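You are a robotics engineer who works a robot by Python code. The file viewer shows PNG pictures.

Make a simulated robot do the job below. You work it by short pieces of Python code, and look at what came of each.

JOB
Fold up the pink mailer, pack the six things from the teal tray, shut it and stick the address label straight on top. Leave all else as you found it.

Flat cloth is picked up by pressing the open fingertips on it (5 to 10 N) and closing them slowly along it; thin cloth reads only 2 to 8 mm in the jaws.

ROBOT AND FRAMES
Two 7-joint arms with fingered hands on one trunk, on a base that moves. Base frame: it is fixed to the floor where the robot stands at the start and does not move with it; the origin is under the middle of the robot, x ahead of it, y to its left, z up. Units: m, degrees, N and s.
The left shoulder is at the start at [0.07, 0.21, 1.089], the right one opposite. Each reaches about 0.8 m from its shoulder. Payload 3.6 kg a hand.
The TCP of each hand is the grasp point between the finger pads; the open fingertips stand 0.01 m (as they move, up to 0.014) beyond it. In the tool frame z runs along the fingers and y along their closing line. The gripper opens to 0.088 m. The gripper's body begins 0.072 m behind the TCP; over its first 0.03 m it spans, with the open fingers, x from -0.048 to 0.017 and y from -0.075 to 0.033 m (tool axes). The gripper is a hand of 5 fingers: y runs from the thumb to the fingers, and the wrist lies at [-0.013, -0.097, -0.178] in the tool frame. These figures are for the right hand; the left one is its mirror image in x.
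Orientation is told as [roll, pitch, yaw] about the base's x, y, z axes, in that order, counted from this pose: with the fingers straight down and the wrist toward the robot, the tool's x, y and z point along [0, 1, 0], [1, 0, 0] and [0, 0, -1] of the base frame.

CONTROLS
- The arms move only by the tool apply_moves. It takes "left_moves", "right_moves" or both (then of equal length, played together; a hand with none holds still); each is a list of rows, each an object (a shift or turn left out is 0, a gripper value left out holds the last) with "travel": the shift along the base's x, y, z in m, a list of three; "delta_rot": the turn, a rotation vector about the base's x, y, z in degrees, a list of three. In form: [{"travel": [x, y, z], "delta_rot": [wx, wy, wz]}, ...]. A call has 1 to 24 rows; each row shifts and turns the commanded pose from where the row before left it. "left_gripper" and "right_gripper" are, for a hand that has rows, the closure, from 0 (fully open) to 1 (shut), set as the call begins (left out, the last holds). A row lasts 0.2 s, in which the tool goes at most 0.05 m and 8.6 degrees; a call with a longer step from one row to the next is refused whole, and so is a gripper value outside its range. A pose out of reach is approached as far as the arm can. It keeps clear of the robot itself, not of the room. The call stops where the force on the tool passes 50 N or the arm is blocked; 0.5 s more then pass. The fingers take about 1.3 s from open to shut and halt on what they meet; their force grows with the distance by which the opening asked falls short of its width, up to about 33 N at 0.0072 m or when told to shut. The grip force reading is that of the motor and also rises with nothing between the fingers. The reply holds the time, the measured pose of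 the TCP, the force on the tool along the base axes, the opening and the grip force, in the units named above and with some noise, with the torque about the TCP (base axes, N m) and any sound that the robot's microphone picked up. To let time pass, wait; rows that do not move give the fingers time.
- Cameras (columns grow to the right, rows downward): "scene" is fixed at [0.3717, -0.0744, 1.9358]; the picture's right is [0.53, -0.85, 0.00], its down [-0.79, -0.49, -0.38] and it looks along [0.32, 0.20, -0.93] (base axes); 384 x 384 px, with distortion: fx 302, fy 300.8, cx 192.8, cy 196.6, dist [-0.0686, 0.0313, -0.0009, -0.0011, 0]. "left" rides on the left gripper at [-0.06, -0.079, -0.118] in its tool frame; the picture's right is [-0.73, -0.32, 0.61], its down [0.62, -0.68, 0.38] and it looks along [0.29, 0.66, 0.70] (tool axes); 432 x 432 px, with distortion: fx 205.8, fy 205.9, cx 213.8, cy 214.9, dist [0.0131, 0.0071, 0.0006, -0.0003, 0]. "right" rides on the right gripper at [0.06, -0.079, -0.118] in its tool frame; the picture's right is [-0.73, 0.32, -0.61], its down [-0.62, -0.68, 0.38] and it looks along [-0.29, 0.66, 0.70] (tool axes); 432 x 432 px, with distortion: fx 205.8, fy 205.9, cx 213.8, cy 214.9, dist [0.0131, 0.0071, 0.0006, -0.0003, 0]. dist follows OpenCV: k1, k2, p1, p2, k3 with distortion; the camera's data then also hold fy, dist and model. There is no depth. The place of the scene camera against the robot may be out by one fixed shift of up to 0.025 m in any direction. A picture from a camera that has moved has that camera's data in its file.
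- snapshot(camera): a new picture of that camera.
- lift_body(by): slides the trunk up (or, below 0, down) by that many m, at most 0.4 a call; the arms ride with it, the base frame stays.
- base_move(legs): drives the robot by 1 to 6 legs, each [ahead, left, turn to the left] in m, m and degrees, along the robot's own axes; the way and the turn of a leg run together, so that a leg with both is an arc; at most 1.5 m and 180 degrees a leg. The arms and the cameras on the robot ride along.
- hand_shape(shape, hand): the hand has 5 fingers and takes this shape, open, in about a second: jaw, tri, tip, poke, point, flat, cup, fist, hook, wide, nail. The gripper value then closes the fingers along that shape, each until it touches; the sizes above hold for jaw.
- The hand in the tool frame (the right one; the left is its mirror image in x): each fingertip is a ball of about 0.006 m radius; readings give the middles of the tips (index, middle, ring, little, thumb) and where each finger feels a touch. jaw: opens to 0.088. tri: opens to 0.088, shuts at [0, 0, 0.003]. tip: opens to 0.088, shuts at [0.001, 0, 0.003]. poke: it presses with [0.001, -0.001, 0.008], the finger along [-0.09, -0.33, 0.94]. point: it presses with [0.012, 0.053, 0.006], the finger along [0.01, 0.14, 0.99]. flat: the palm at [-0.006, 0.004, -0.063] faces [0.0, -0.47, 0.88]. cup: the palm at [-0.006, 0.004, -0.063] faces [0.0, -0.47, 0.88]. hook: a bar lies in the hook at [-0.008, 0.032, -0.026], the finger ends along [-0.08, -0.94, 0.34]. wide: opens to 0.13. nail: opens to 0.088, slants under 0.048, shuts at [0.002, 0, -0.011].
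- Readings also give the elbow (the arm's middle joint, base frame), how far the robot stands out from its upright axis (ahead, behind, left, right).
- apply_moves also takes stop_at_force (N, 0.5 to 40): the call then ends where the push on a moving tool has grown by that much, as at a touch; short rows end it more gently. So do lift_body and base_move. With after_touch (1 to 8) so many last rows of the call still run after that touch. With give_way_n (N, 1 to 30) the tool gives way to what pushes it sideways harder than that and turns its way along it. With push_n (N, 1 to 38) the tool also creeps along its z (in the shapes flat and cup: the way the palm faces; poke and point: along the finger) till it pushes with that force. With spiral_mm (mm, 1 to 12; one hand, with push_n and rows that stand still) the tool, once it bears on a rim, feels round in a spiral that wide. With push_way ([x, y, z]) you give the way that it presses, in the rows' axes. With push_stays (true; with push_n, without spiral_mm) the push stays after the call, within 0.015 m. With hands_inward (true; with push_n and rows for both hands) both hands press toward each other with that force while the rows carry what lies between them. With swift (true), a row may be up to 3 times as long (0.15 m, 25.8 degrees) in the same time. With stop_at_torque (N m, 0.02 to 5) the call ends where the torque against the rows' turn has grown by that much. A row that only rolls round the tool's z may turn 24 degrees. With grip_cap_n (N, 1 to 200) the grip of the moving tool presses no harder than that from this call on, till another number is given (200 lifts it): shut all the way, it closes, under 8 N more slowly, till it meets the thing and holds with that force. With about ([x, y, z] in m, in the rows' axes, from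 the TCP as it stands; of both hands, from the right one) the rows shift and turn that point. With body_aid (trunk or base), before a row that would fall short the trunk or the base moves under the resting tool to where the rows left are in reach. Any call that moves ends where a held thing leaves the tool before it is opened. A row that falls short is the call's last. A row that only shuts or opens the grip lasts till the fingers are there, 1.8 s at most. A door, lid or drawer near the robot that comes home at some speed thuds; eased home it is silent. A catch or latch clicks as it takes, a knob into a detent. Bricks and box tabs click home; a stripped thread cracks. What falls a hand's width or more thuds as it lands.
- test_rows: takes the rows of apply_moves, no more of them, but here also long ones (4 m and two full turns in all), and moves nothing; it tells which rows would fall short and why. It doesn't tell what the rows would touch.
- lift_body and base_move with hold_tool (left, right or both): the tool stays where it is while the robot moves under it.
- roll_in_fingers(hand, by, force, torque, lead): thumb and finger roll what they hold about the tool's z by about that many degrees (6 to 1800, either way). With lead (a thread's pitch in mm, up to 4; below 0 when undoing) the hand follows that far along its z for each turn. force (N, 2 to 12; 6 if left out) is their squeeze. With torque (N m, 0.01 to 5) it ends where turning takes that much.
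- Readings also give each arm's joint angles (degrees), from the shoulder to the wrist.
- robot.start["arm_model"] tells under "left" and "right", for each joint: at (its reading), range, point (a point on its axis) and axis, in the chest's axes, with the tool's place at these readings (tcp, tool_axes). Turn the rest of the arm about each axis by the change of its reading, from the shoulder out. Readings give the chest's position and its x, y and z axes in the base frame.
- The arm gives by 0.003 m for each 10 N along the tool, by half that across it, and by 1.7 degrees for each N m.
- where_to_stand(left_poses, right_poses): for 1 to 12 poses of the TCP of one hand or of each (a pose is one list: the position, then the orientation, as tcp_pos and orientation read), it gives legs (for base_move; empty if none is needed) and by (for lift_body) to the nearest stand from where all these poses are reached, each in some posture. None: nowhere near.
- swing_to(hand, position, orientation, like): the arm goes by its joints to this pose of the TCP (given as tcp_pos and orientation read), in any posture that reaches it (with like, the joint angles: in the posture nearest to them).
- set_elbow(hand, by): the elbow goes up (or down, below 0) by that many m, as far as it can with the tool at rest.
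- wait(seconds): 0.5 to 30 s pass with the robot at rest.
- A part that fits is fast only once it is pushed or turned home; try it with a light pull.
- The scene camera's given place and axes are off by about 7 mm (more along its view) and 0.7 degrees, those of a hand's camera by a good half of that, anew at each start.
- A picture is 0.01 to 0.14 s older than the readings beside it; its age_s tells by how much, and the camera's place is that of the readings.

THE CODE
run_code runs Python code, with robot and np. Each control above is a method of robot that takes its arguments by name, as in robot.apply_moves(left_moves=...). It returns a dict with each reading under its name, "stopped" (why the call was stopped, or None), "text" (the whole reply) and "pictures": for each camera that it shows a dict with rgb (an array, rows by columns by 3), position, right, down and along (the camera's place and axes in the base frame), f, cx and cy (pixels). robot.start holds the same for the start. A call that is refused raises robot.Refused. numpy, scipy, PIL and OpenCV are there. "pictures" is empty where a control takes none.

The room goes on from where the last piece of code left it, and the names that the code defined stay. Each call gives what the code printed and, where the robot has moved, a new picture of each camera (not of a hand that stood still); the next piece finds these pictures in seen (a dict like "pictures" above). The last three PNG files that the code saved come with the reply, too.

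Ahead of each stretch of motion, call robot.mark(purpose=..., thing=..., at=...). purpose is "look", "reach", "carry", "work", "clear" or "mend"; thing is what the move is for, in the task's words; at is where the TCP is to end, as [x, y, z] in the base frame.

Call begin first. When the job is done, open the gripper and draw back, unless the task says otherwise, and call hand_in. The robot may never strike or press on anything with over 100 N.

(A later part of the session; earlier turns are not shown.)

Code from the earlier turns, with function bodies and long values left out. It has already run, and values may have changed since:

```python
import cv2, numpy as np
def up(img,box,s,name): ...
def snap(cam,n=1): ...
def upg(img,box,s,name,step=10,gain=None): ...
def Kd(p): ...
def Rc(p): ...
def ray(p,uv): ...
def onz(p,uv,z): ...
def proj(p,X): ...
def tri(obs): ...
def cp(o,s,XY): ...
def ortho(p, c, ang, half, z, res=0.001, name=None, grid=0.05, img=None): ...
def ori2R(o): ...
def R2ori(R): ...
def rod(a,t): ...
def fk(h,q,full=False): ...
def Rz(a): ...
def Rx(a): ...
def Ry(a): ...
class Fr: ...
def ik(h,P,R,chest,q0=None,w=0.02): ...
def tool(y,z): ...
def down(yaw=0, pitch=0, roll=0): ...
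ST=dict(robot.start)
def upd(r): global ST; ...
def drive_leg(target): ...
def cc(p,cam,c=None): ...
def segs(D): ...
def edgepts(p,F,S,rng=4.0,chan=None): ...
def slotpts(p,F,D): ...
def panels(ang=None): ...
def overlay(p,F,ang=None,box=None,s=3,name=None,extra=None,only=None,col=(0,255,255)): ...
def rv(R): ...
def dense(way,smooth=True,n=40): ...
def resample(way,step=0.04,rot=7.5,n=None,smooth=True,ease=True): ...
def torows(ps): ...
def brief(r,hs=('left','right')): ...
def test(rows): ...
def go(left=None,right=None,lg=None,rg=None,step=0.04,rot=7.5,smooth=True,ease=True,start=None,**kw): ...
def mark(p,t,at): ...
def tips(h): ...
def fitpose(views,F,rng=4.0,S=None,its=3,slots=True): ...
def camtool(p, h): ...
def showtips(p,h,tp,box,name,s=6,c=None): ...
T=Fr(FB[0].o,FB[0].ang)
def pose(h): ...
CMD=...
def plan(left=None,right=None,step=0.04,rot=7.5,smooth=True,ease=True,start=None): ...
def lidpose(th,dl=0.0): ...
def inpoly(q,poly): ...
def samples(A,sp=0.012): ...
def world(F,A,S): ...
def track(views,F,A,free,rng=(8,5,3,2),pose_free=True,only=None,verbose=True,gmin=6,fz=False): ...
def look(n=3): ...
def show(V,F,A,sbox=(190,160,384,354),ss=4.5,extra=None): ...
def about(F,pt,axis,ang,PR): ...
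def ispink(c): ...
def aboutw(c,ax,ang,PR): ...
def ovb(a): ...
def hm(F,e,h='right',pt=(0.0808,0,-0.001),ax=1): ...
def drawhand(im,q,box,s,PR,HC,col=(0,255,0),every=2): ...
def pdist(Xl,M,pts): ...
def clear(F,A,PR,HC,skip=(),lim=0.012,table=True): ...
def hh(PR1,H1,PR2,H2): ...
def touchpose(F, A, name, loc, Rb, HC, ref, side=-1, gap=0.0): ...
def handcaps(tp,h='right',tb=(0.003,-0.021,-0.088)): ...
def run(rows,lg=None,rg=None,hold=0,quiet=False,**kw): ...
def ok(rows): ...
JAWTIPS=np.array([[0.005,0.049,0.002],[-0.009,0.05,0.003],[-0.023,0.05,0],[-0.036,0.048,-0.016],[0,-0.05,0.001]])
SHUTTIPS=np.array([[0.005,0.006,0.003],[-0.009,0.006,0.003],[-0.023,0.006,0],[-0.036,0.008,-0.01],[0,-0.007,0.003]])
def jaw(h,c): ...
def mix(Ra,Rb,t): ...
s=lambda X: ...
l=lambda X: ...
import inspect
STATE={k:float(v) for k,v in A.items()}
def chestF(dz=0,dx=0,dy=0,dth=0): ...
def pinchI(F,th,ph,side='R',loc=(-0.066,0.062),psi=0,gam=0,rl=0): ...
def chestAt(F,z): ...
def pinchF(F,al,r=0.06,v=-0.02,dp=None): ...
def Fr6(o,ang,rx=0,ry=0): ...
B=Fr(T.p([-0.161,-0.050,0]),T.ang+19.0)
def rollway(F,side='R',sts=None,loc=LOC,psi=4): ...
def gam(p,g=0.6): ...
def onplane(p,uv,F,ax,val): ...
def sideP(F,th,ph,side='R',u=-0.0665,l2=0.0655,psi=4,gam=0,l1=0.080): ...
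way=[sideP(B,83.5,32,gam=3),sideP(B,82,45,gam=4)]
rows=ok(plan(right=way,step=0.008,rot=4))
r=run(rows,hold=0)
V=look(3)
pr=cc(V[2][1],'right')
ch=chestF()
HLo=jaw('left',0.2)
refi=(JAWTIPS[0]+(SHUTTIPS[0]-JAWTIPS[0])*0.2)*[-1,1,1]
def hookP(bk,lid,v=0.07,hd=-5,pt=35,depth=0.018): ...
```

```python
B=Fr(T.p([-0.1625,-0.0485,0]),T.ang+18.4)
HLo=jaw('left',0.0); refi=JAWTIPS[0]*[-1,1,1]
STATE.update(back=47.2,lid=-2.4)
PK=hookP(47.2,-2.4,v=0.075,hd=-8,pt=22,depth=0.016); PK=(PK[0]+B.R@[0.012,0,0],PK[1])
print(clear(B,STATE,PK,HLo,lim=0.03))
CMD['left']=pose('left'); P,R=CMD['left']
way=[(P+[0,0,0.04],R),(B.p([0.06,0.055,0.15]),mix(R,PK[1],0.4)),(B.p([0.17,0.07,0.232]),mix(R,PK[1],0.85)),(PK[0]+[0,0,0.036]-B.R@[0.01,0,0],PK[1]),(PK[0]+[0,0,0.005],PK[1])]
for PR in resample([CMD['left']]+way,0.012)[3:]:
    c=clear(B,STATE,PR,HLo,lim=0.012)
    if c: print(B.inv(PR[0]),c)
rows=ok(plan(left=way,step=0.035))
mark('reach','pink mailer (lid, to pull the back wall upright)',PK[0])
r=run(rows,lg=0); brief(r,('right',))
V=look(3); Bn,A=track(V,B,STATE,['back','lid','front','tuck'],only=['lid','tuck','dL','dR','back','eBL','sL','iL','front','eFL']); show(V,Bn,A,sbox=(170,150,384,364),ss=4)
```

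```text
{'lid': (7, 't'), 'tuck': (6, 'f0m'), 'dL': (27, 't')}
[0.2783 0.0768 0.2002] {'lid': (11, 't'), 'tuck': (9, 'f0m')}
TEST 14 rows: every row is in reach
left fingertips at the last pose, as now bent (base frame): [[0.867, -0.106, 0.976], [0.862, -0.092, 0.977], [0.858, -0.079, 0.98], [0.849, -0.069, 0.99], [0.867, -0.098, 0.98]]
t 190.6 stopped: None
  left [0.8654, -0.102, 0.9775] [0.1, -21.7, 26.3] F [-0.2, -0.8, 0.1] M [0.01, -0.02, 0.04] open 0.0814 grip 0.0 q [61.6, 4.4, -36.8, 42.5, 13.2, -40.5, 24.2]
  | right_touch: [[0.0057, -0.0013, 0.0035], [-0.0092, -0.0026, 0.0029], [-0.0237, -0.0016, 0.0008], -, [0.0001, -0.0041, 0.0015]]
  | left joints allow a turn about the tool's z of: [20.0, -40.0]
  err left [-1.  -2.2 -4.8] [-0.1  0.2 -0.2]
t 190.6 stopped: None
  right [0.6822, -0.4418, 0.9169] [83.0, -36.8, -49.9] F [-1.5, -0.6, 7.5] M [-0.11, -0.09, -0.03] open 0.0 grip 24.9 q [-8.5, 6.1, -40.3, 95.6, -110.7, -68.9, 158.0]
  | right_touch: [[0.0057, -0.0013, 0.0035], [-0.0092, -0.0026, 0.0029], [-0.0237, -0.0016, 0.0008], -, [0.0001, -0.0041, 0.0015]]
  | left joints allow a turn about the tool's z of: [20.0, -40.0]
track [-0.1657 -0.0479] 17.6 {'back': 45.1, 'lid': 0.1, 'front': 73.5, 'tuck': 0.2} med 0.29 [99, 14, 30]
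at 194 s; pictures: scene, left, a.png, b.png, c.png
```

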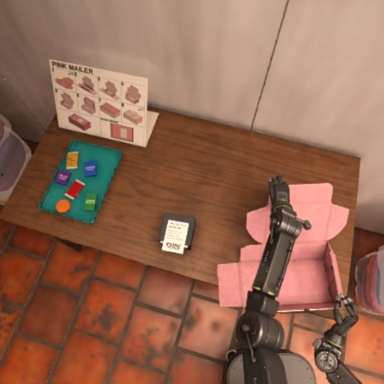

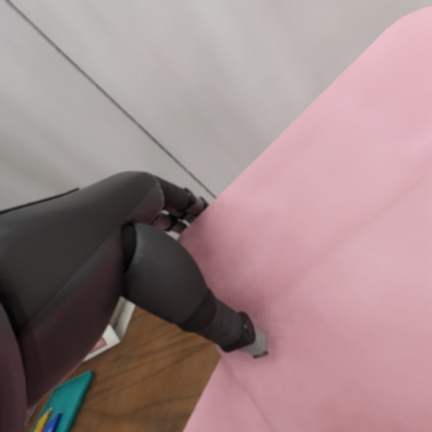

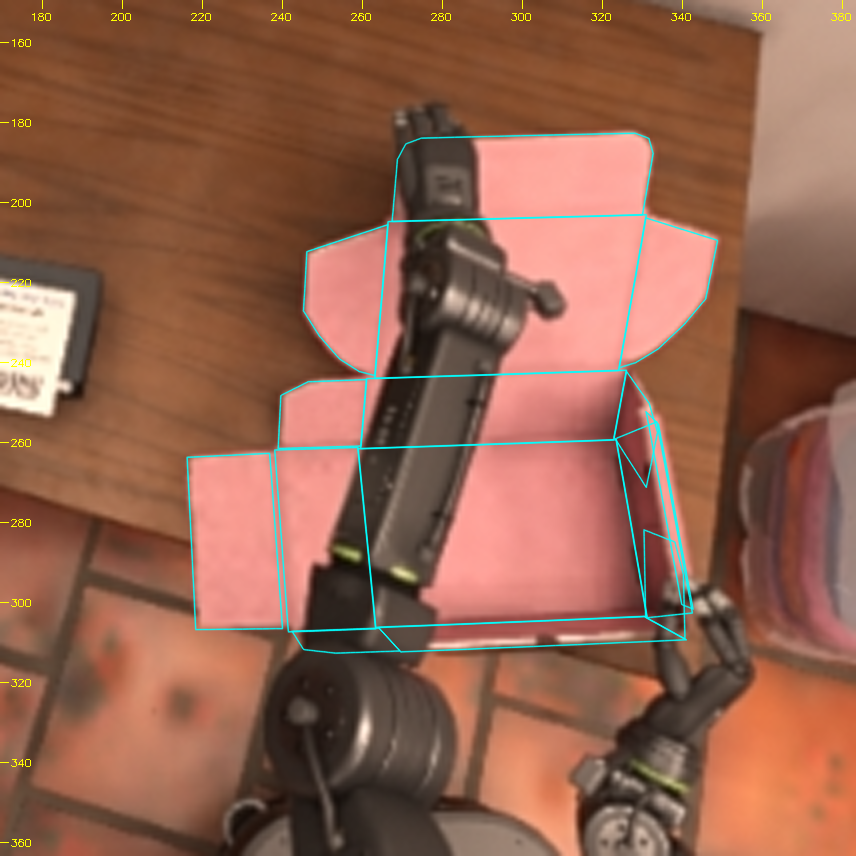

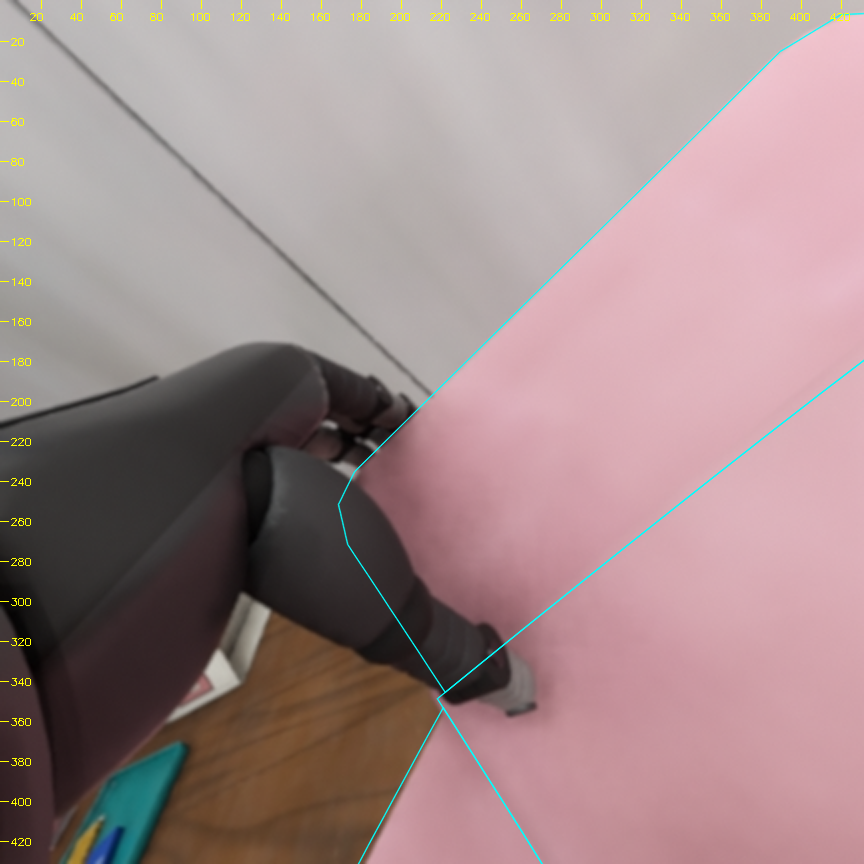

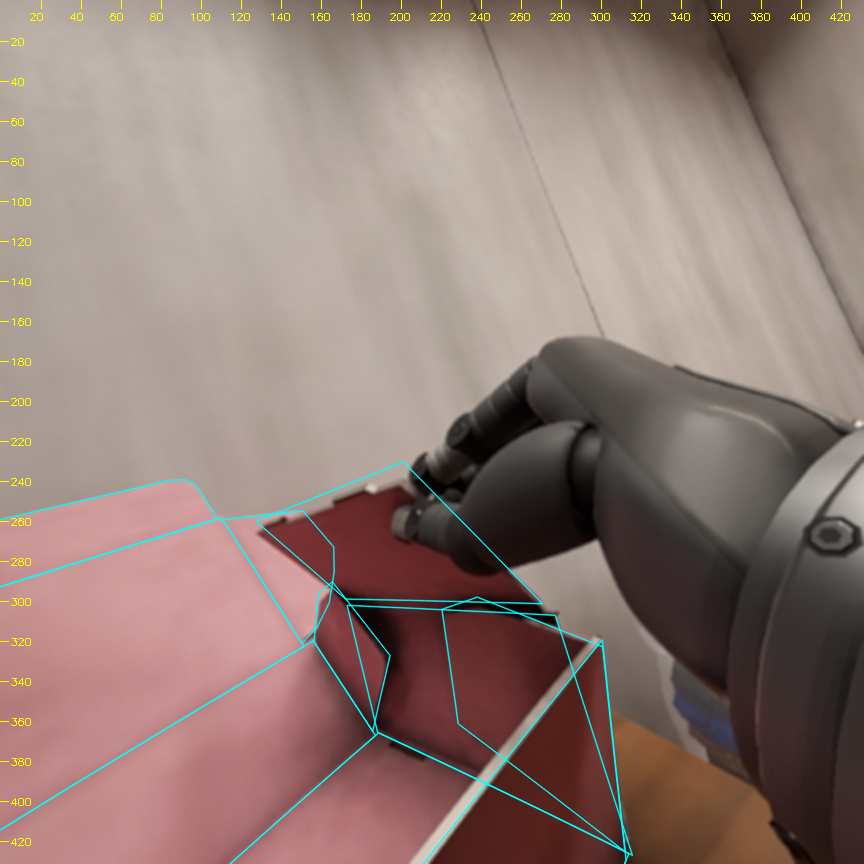

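```python
CMD['left']=pose('left')
B=Fr(T.p([-0.164,-0.0485,0]),T.ang+18.0)
way=[hookP(bk,ld,v=0.075,hd=-8,pt=pt,depth=0.021) for bk,ld,pt in [(50,-1,22),(58,0,22),(66,0.5,23),(74,1,25),(82,1.5,28),(88,2,30)]]
rows=ok(plan(left=way,step=0.025))
mark('work','pink mailer (back wall upright)',way[-1][0])
r=run(rows); brief(r,('right',))
V=look(3); Bn,A=track(V,B,{**STATE,'back':87,'lid':2},['back','lid','front','tuck'],only=['lid','tuck','dL','dR','back','eBL','sL','iL','front','eFL']); show(V,Bn,A,sbox=(170,150,384,364),ss=4)
```

```text
TEST 11 rows: every row is in reach
left fingertips at the last pose, as now bent (base frame): [[0.724, -0.213, 1.083], [0.719, -0.198, 1.082], [0.711, -0.187, 1.085], [0.697, -0.179, 1.098], [0.644, -0.245, 1.034]]
t 200.4 stopped: None
  left [0.6816, -0.2264, 1.0624] [0.2, -30.4, 26.1] F [1.0, -0.9, 6.2] M [0.09, -0.15, -0.02] open 0.0806 grip 0.1 q [33.2, 22.6, -35.7, 122.2, -0.6, -79.3, 39.1]
  | left_touch: [[-0.0058, 0.0431, -0.0085], -, -, -, -]
  | right_touch: [[0.005, -0.0004, 0.0032], [-0.0095, -0.0024, 0.0035], [-0.0234, -0.0021, 0.0009], -, [0.0, -0.0047, 0.0023]]
  | left joints allow a turn about the tool's z of: [240.0, 0.0]
  err left [-2.   2.5  2.3] [ 0.3 -0.2  0. ]
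t 200.4 stopped: None
  right [0.6825, -0.442, 0.9164] [83.1, -36.7, -49.9] F [-1.1, -1.1, 5.0] M [-0.02, -0.04, -0.01] open 0.0 grip 25.1 q [-8.3, 6.0, -40.3, 95.1, -110.6, -68.9, 158.4]
  | left_touch: [[-0.0058, 0.0431, -0.0085], -, -, -, -]
  | right_touch: [[0.005, -0.0004, 0.0032], [-0.0095, -0.0024, 0.0035], [-0.0234, -0.0021, 0.0009], -, [0.0, -0.0047, 0.0023]]
  | left joints allow a turn about the tool's z of: [240.0, 0.0]
track [-0.1637 -0.0489] 18.1 {'back': 89.8, 'lid': 0.3, 'front': 71.5, 'tuck': 3.9} med 0.32 [100, 36, 33]
at 204 s; pictures: scene, left, a.png, b.png, c.png
```

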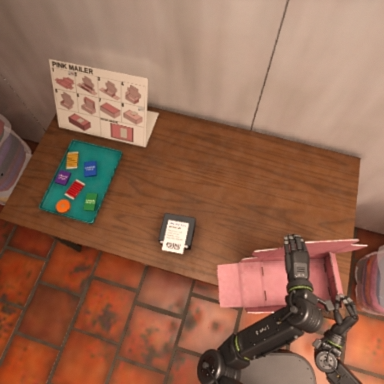

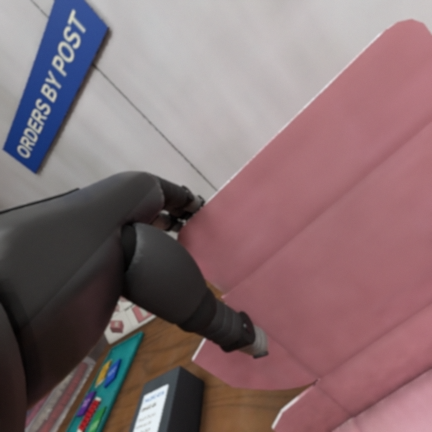

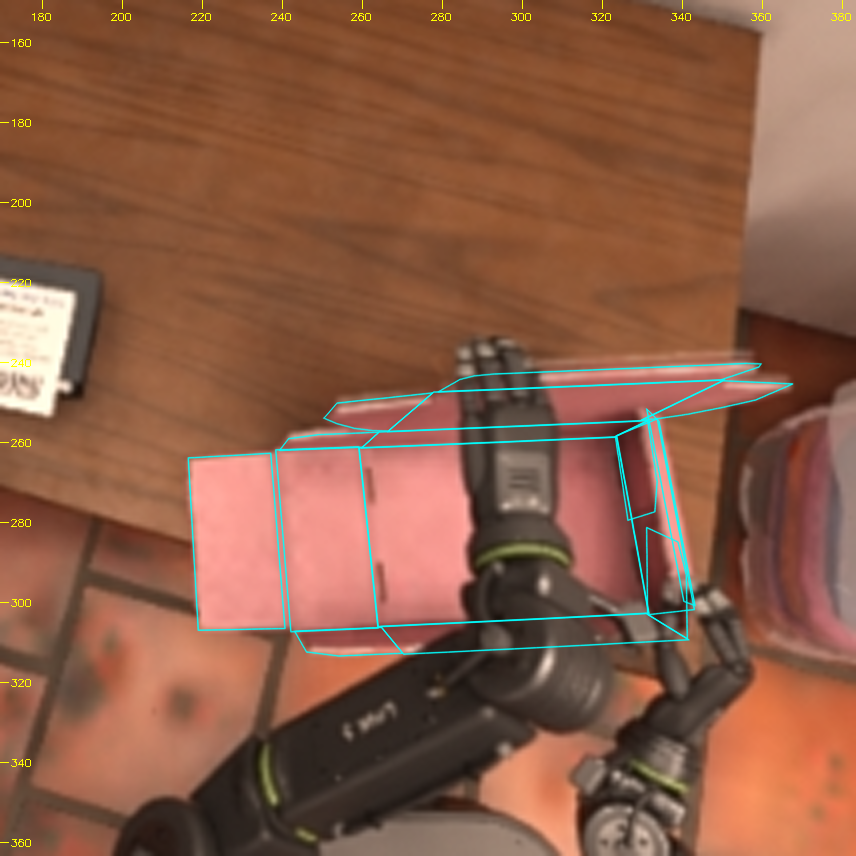

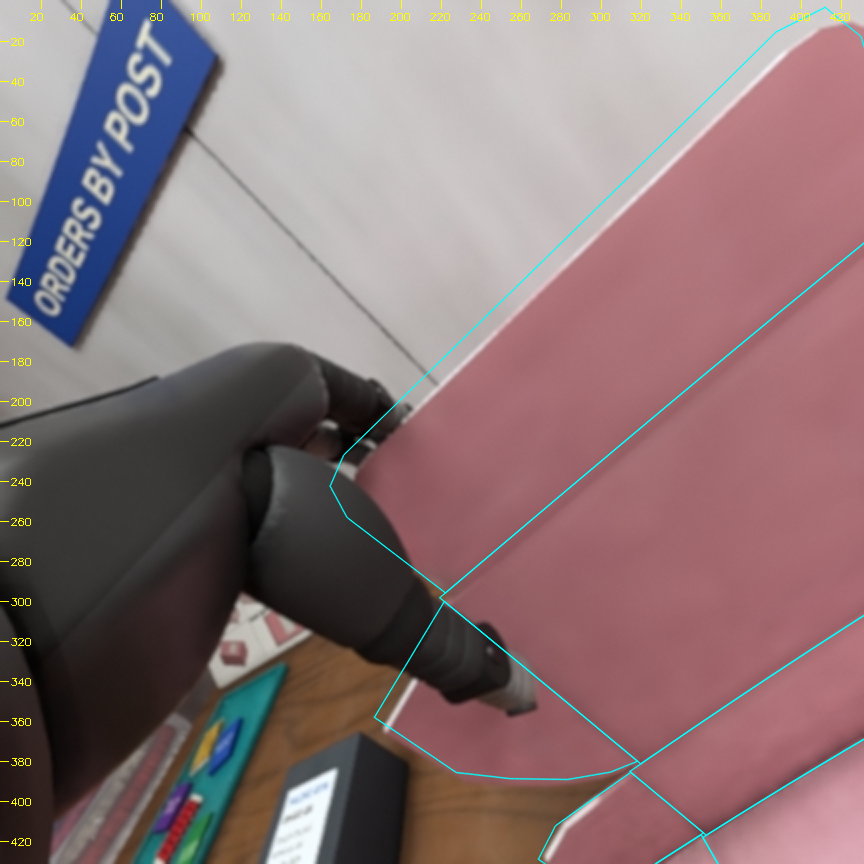

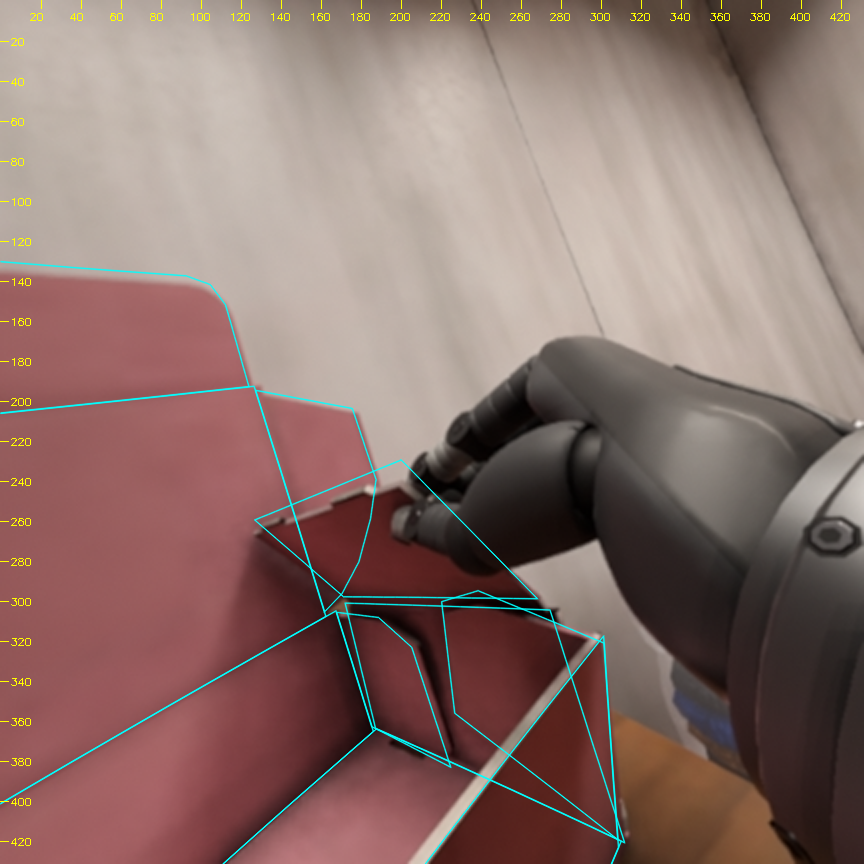

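```python
V=look(4)
F6,A6=track6(V,Fr(B.o-[0,0,0.003],B.ang),{**STATE,'back':87,'lid':1},['back','lid','front','tuck'],only=['lid','tuck','dL','dR','back','eBL','sL','iL','front','eFL'],rng=(7,5,3,2))
show(V,F6,A6,sbox=(170,150,384,364),ss=4)
pr=cc(V[2][1],'right'); overlay(gam(pr,0.5),None,box=(100,210,360,432),s=4,name='a.png')
```

```text
track6 [-0.1615 -0.0495 -0.006 ] tilt 0.2 -2.4 18.6 {'back': 85.8, 'lid': 2.3, 'front': 78.8, 'tuck': 0.7} med 0.27 [115, 63, 46]
at 210 s; pictures: b.png, c.png, a.png
```

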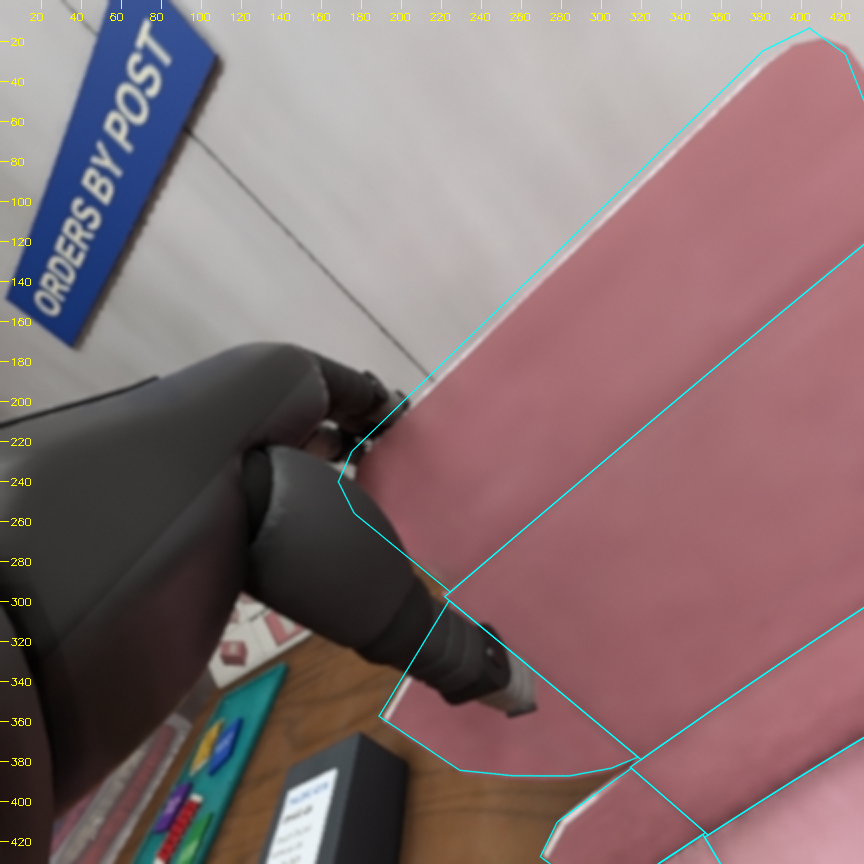

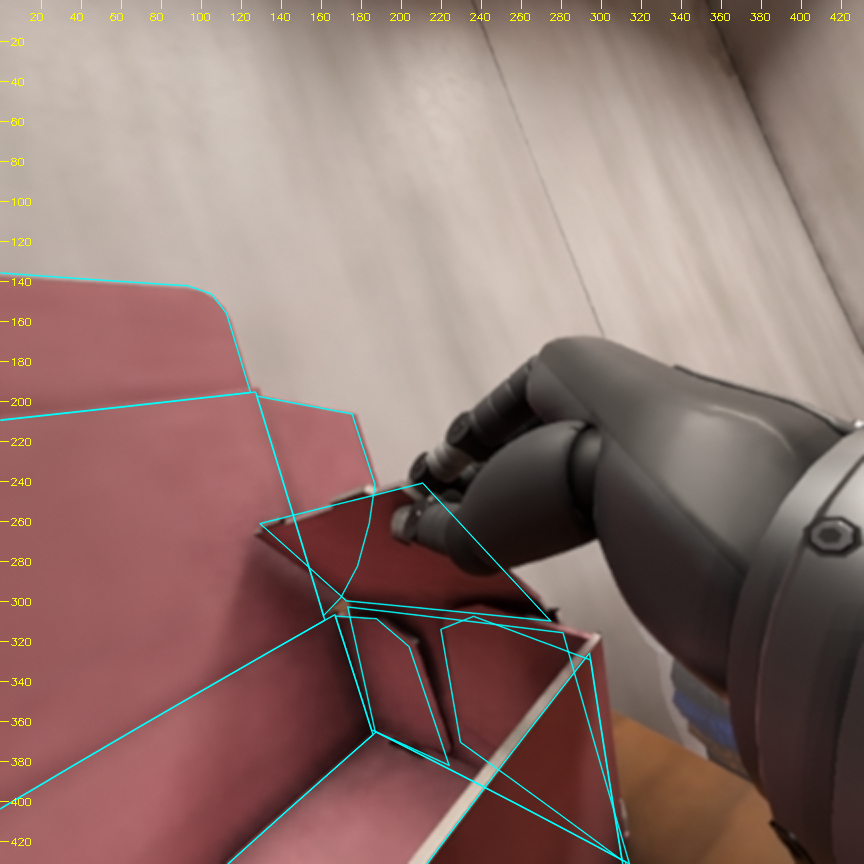

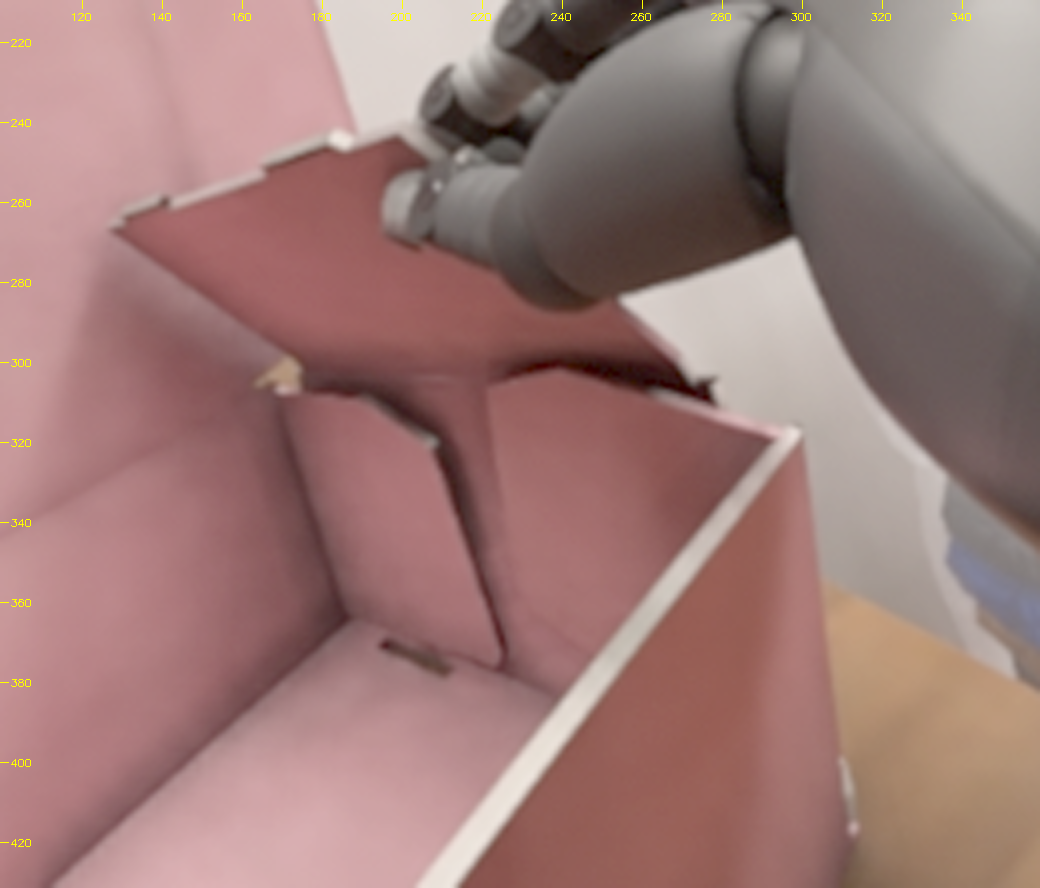

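```python
B=Fr(T.p([-0.163,-0.049,0]),T.ang+18.2)
def sidemeas(pr,L):
    for n,uv,u in L: print(n,onplane(pr,uv,B,0,u))
sidemeas(pr,[('outer top front',(278,308),-0.082),('inner start front',(271,303),-0.079),('inner free back',(128,266),0.0775),('inner back edge',(171,298),0.079),('inner free front',(199,243),-0.0775),('bottom back right',(186,364),0.0808)])
print(B.inv(pose('right')[0]),B.inv(CMD['right'][0]))
way=[sideP(B,85,54,gam=7,l1=0.0785,l2=0.0645),sideP(B,87,65,gam=11,l1=0.0785,l2=0.0645)]
print([B.inv(w[0]) for w in way]); print(clear(B,{**STATE,'front':74,'back':89},way[-1],jaw('right',0.97),skip=('iR',)))
print(hh(CMD['left'],HLo,way[-1],jaw('right',0.97)))
rows=ok(plan(right=way,step=0.008,rot=4))
mark('work','pink mailer (right inner wall over the ears)',way[-1][0])
r=run(rows); brief(r,('left',))
print('F in box axes',B.R.T@r['right_wrist_force'],B.R.T@r['right_moment'],ST['right_fingertips'])
V=look(4); pr=cc(V[2][1],'right'); overlay(gam(pr,0.5),None,box=(100,210,360,432),s=4,name='a.png')
```

```text
outer top front [-0.082  -0.1329  0.0743]
inner start front [-0.079  -0.1307  0.0793]
inner free back [ 0.0775 -0.0878  0.1426]
inner back edge [ 0.079  -0.1286  0.0835]
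inner free front [-0.0775 -0.0841  0.1422]
bottom back right [ 0.0808 -0.1224  0.001 ]
[-0.0659 -0.0999  0.1326] [-0.0634 -0.1013  0.1307]
[array([-0.0663, -0.085 ,  0.12  ]), array([-0.0661, -0.0736,  0.1084])]
{'front': (9, 'tm')}
(198, 'cam', 'palm')
TEST 8 rows: every row is in reach
right fingertips at the last pose, as now bent (base frame): [[0.666, -0.414, 0.895], [0.672, -0.426, 0.889], [0.677, -0.438, 0.883], [0.672, -0.453, 0.878], [0.664, -0.416, 0.885]]
t 214.7 stopped: None
  right [0.6645, -0.419, 0.8938] [67.5, -59.4, -34.4] F [0.1, 0.7, 4.5] M [0.0, -0.07, 0.04] open 0.0 grip 25.4 q [-7.0, 9.1, -43.9, 90.8, -118.0, -65.0, 143.8]
  | right_touch: [[0.0055, -0.0022, 0.0035], [-0.009, -0.0007, 0.0025], [-0.0231, -0.0007, 0.0011], -, [0.001, -0.0049, 0.0028]]
  | right joints allow a turn about the tool's z of: [60.0, -160.0]
  err right [-2.4  0.5  0.9] [ 0.1 -0.3 -0.1]
t 214.7 stopped: None
  left [0.6819, -0.2243, 1.0585] [0.3, -29.8, 26.1] F [0.4, -0.3, 0.6] M [0.01, -0.01, 0.0] open 0.0797 grip 0.0 q [33.2, 22.7, -35.7, 122.1, -0.3, -79.6, 39.1]
  | right_touch: [[0.0055, -0.0022, 0.0035], [-0.009, -0.0007, 0.0025], [-0.0231, -0.0007, 0.0011], -, [0.001, -0.0049, 0.0028]]
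  | right joints allow a turn about the tool's z of: [60.0, -160.0]
F in box axes [0.4781 0.521  4.5   ] [-0.0396 -0.0578  0.04  ] [[0.0049, 0.0014, 0.0029], [-0.0083, 0.0016, 0.0018], [-0.0238, 0.0032, 0.0009], [-0.0358, -0.0005, -0.0112], [-0.0005, -0.0074, 0.0021]]
at 219 s; pictures: scene, right, a.png
```

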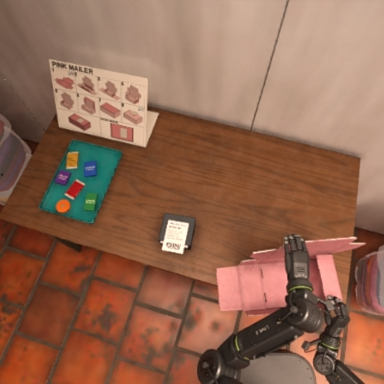

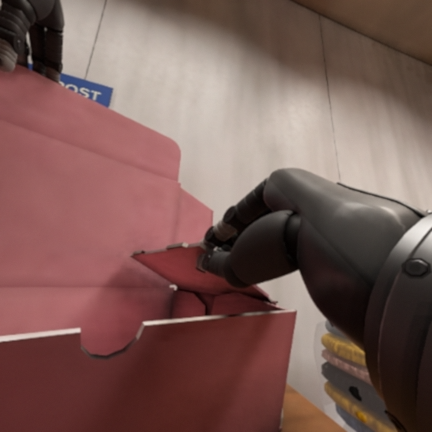

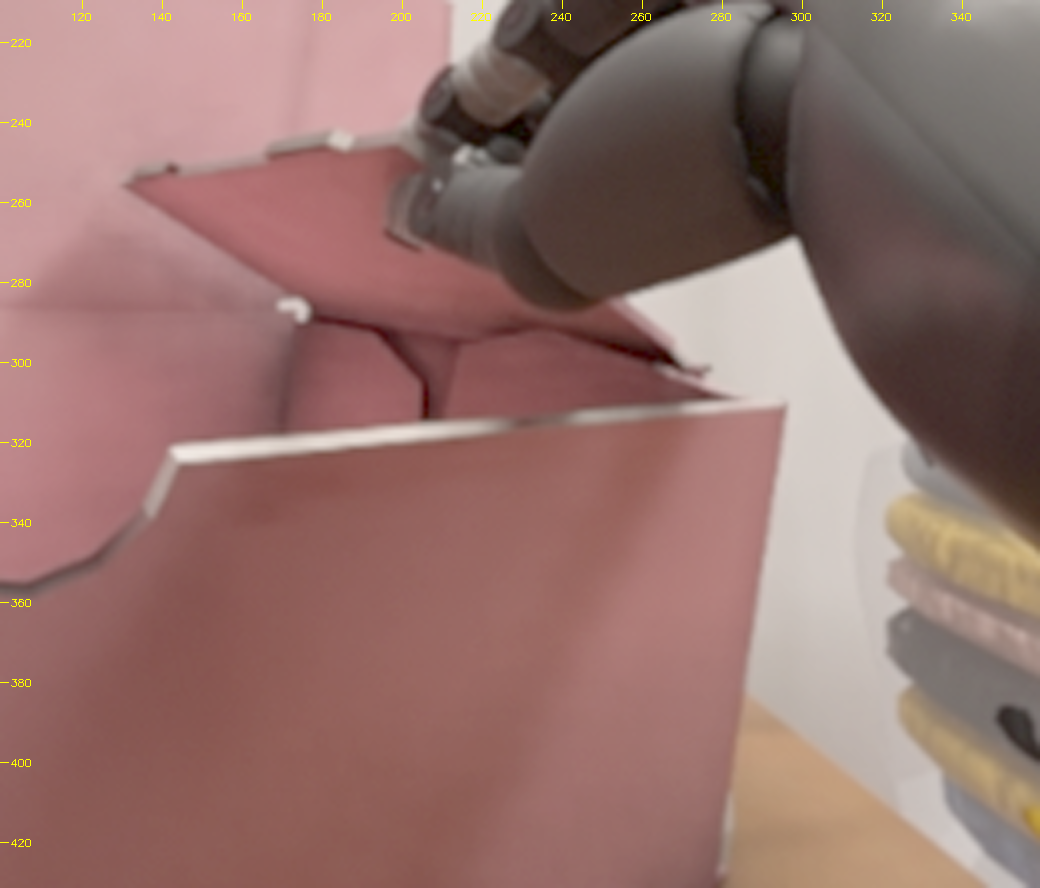

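```python
sidemeas(pr,[('outer top front',(277,302),-0.082),('inner start front',(269,298.5),-0.079),('inner free back',(131,255.5),0.0775),('inner back edge',(176,285),0.079),('inner free front',(201,245),-0.0775)])
print('front top right',onplane(pr,(296,311),B,1,-0.1225),'notch',onplane(pr,(143,322),B,0,-0.101))
print(B.inv(pose('right')[0]),B.inv(pose('left')[0]))
A0={**STATE,'back':88,'lid':1,'sR':87,'iR':65,'front':74,'eBR':88}
Bn,A=track(V,Fr(B.o-[0,0,0.003],B.ang),A0,['back','lid','front','tuck'],only=['lid','tuck','dL','dR','back','eBL','sL','iL','front','eFL']); show(V,Bn,A,sbox=(170,150,384,364),ss=4)
```

```text
outer top front [-0.082  -0.1298  0.0753]
inner start front [-0.079  -0.1238  0.0776]
inner free back [ 0.0775 -0.0523  0.1126]
inner back edge [ 0.079  -0.119   0.0789]
inner free front [-0.0775 -0.0571  0.1119]
front top right [-0.1034 -0.1225  0.0721] notch [-0.101  -0.0163  0.0719]
[-0.0678 -0.0718  0.1091] [0.0561 0.0797 0.2756]
track [-0.1661 -0.0491] 20.3 {'back': 86.9, 'lid': 2.0, 'front': 71.9, 'tuck': 1.5} med 0.27 [109, 58, 57]
at 223 s; pictures: a.png, b.png, c.png
```

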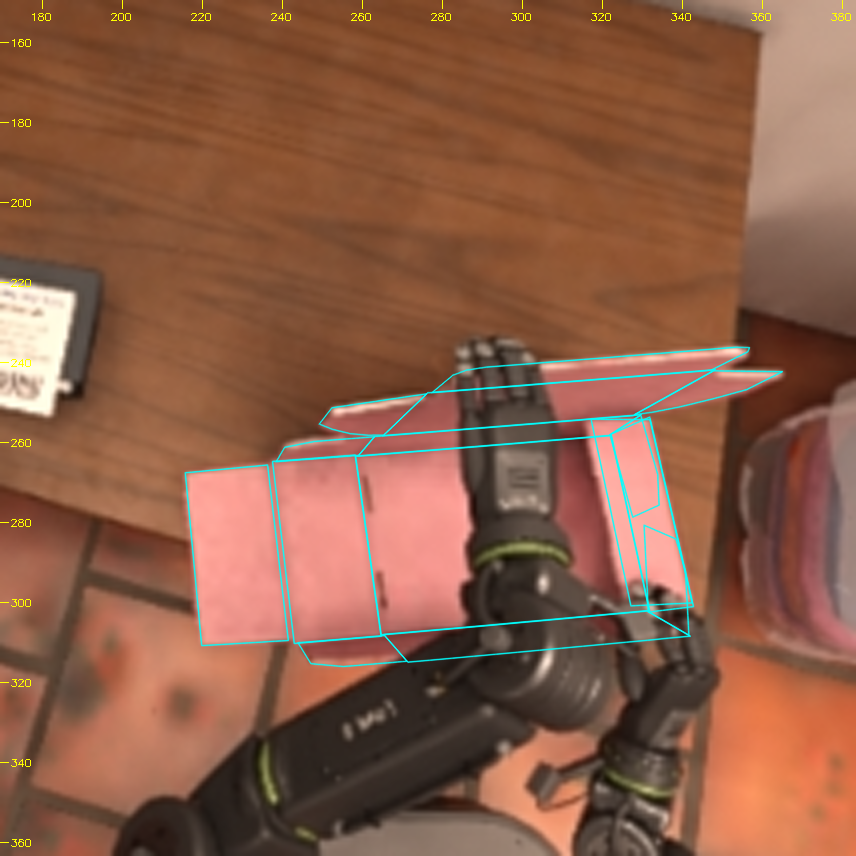

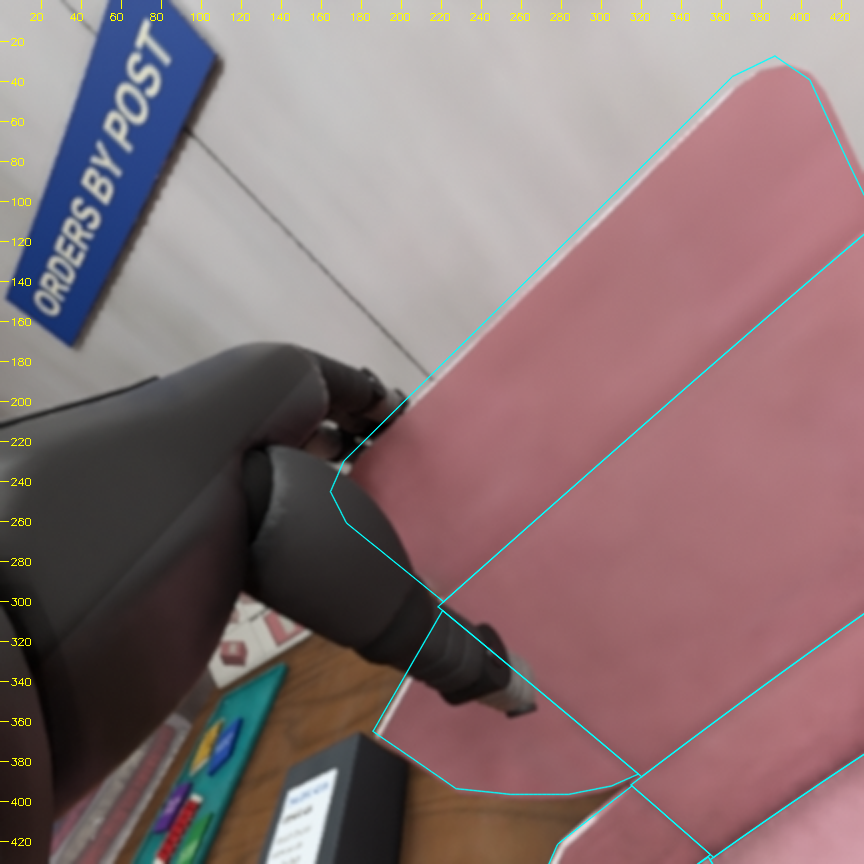

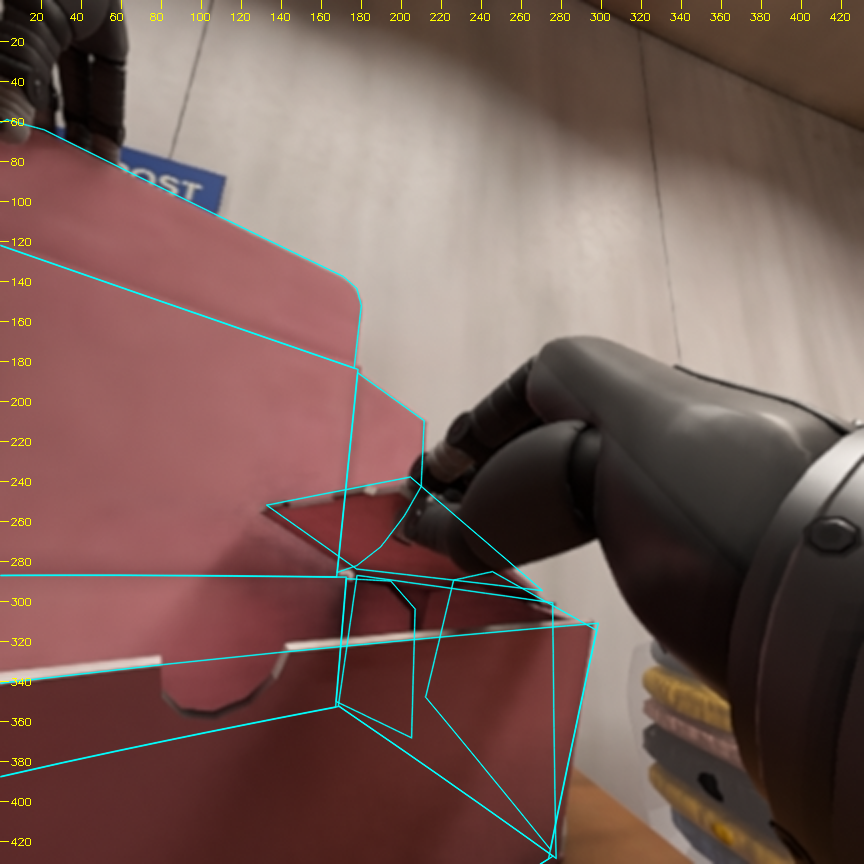

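```python
B=Fr(T.p([-0.165,-0.049,0]),T.ang+20.2); Bz=Fr(B.o-[0,0,0.003],B.ang)
STATE.update(back=87,lid=1.5,tuck=0,sR=88,iR=65,front=72,eBR=89,eFR=105)
print(B.inv(pose('right')[0]))
sidemeas(pr,[('outer top front',(277,302),-0.082),('inner start front',(269,298.5),-0.079),('inner free back',(131,255.5),0.0775),('inner free front',(201,245),-0.0775)])
def thumbP(F,h,ph,c,pitch,side='R',u=0.0,r=0.058,gap=0.0,Q=(0.1255,0.0775)):
    # thumb tip of hand h on the outer face of the inner wall, ph degrees from upright
    s=1 if side=='L' else -1; a=np.radians(ph); d=np.array([-np.sin(a),np.cos(a)]); n=np.array([np.cos(a),np.sin(a)])
    x=np.array(Q)+r*d+(0.0078+gap)*n; R=down(90*s,pitch); t=JAWTIPS[4]+(SHUTTIPS[4]-JAWTIPS[4])*c
    return F.p(np.array([u,s*x[0],x[1]])-R@t),F.r(R)
PT=thumbP(B,'left',63,0,-20,gap=0.004); print(B.inv(PT[0]))
CMD['left']=pose('left'); P,R=CMD['left']
way=[(P+B.R@[0.014,0,0.008],R),(P+B.R@[0.014,0,0.036],R),(B.p([0.0,0.055,0.318]),B.r(down(-25,24))),(B.p([-0.015,-0.03,0.25]),B.r(down(-60,8))),(B.p([-0.002,-0.11,0.16]),B.r(down(-86,-15))),(PT[0]+[0,0,0.02],PT[1]),PT]
HPr=jaw('right',0.97)
for PR in resample([CMD['left']]+way,0.015)[3:]:
    c=clear(Bz,STATE,PR,HLo,lim=0.012); d=hh(PR,HLo,CMD['right'],HPr)
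    if c or d[0]<40: print(B.inv(PR[0]),c,d)
rows=plan(left=way,step=0.035); test(rows)
```

```text
[-0.0685 -0.0702  0.1089]
outer top front [-0.082  -0.1311  0.0749]
inner start front [-0.079  -0.1248  0.0773]
inner free back [ 0.0775 -0.0557  0.1126]
inner free front [-0.0775 -0.0551  0.1119]
[ 0.     -0.1265  0.0982]
[ 0.     -0.1265  0.1055] {'iR': (8, 't')} (50, 't', 'f0')
[ 0.     -0.1265  0.0982] {'iR': (2, 't')} (50, 't', 'f0')
TEST 17 rows: every row is in reach
left fingertips at the last pose, as now bent (base frame): [[0.777, -0.466, 0.864], [0.789, -0.458, 0.862], [0.801, -0.45, 0.866], [0.814, -0.445, 0.881], [0.726, -0.387, 0.899]]
at 227 s; pictures: scene
```

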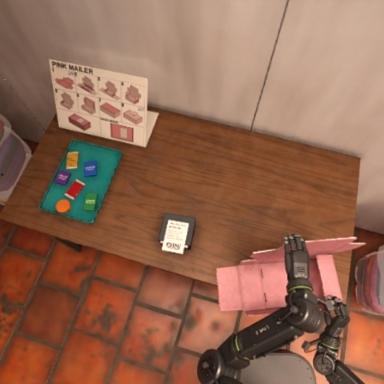

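```python
ext=[thumbP(B,'left',95,0,-20),thumbP(B,'left',130,0.4,0),(B.p([0,-0.123,0.03]),B.r(down(-90,0)))]
ok(plan(left=way+ext,step=0.05,rot=8.5))
r1=plan(left=way[:2],step=0.014,ease=False); r2=plan(left=way[2:],step=0.035,start={'left':way[1]})
mark('reach','pink mailer (right inner wall)',PT[0])
r=run({'left':r1['left']+r2['left']}); brief(r,('right',))
V=look(3)
Bn,A=track(V,Bz,STATE,['back','lid','front','tuck'],only=['lid','tuck','dL','dR','back','eBL','sL','iL','front','eFL']); show(V,Bn,A,sbox=(170,150,384,364),ss=4)
```

```text
TEST 18 rows: every row is in reach
left fingertips at the last pose, as now bent (base frame): [[0.778, -0.466, 0.812], [0.79, -0.459, 0.81], [0.801, -0.45, 0.814], [0.811, -0.44, 0.83], [0.723, -0.382, 0.813]]
t 234.1 stopped: None
  left [0.7546, -0.4247, 0.8802] [0.1, 20.0, -53.8] F [1.0, 0.3, -0.3] M [0.03, 0.0, -0.02] open 0.0797 grip 0.0 q [72.7, -6.5, -90.3, 50.5, 83.7, -65.3, -29.4]
  | right_touch: [[0.0061, -0.0011, 0.0043], [-0.0102, -0.0007, 0.0035], [-0.0232, -0.0007, 0.0014], -, [0.0008, -0.005, 0.0022]]
  | left joints allow a turn about the tool's z of: [20.0, -90.0]
  err left [ 1.5  0.8 -1.4] [-0.  -0.2 -0.2]
t 234.1 stopped: None
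  right [0.6666, -0.4194, 0.8929] [67.4, -59.4, -34.2] F [0.5, 0.1, 3.4] M [-0.08, -0.09, 0.0] open 0.0 grip 25.1 q [-7.1, 9.2, -43.9, 91.1, -118.0, -64.9, 143.6]
  | right_touch: [[0.0061, -0.0011, 0.0043], [-0.0102, -0.0007, 0.0035], [-0.0232, -0.0007, 0.0014], -, [0.0008, -0.005, 0.0022]]
  | left joints allow a turn about the tool's z of: [20.0, -90.0]
track [-0.1687 -0.0491] 19.5 {'back': 82.0, 'lid': 8.6, 'front': 75.5, 'tuck': -7.5} med 0.29 [82, 0, 15]
at 238 s; pictures: scene, left, a.png, b.png, c.png
```

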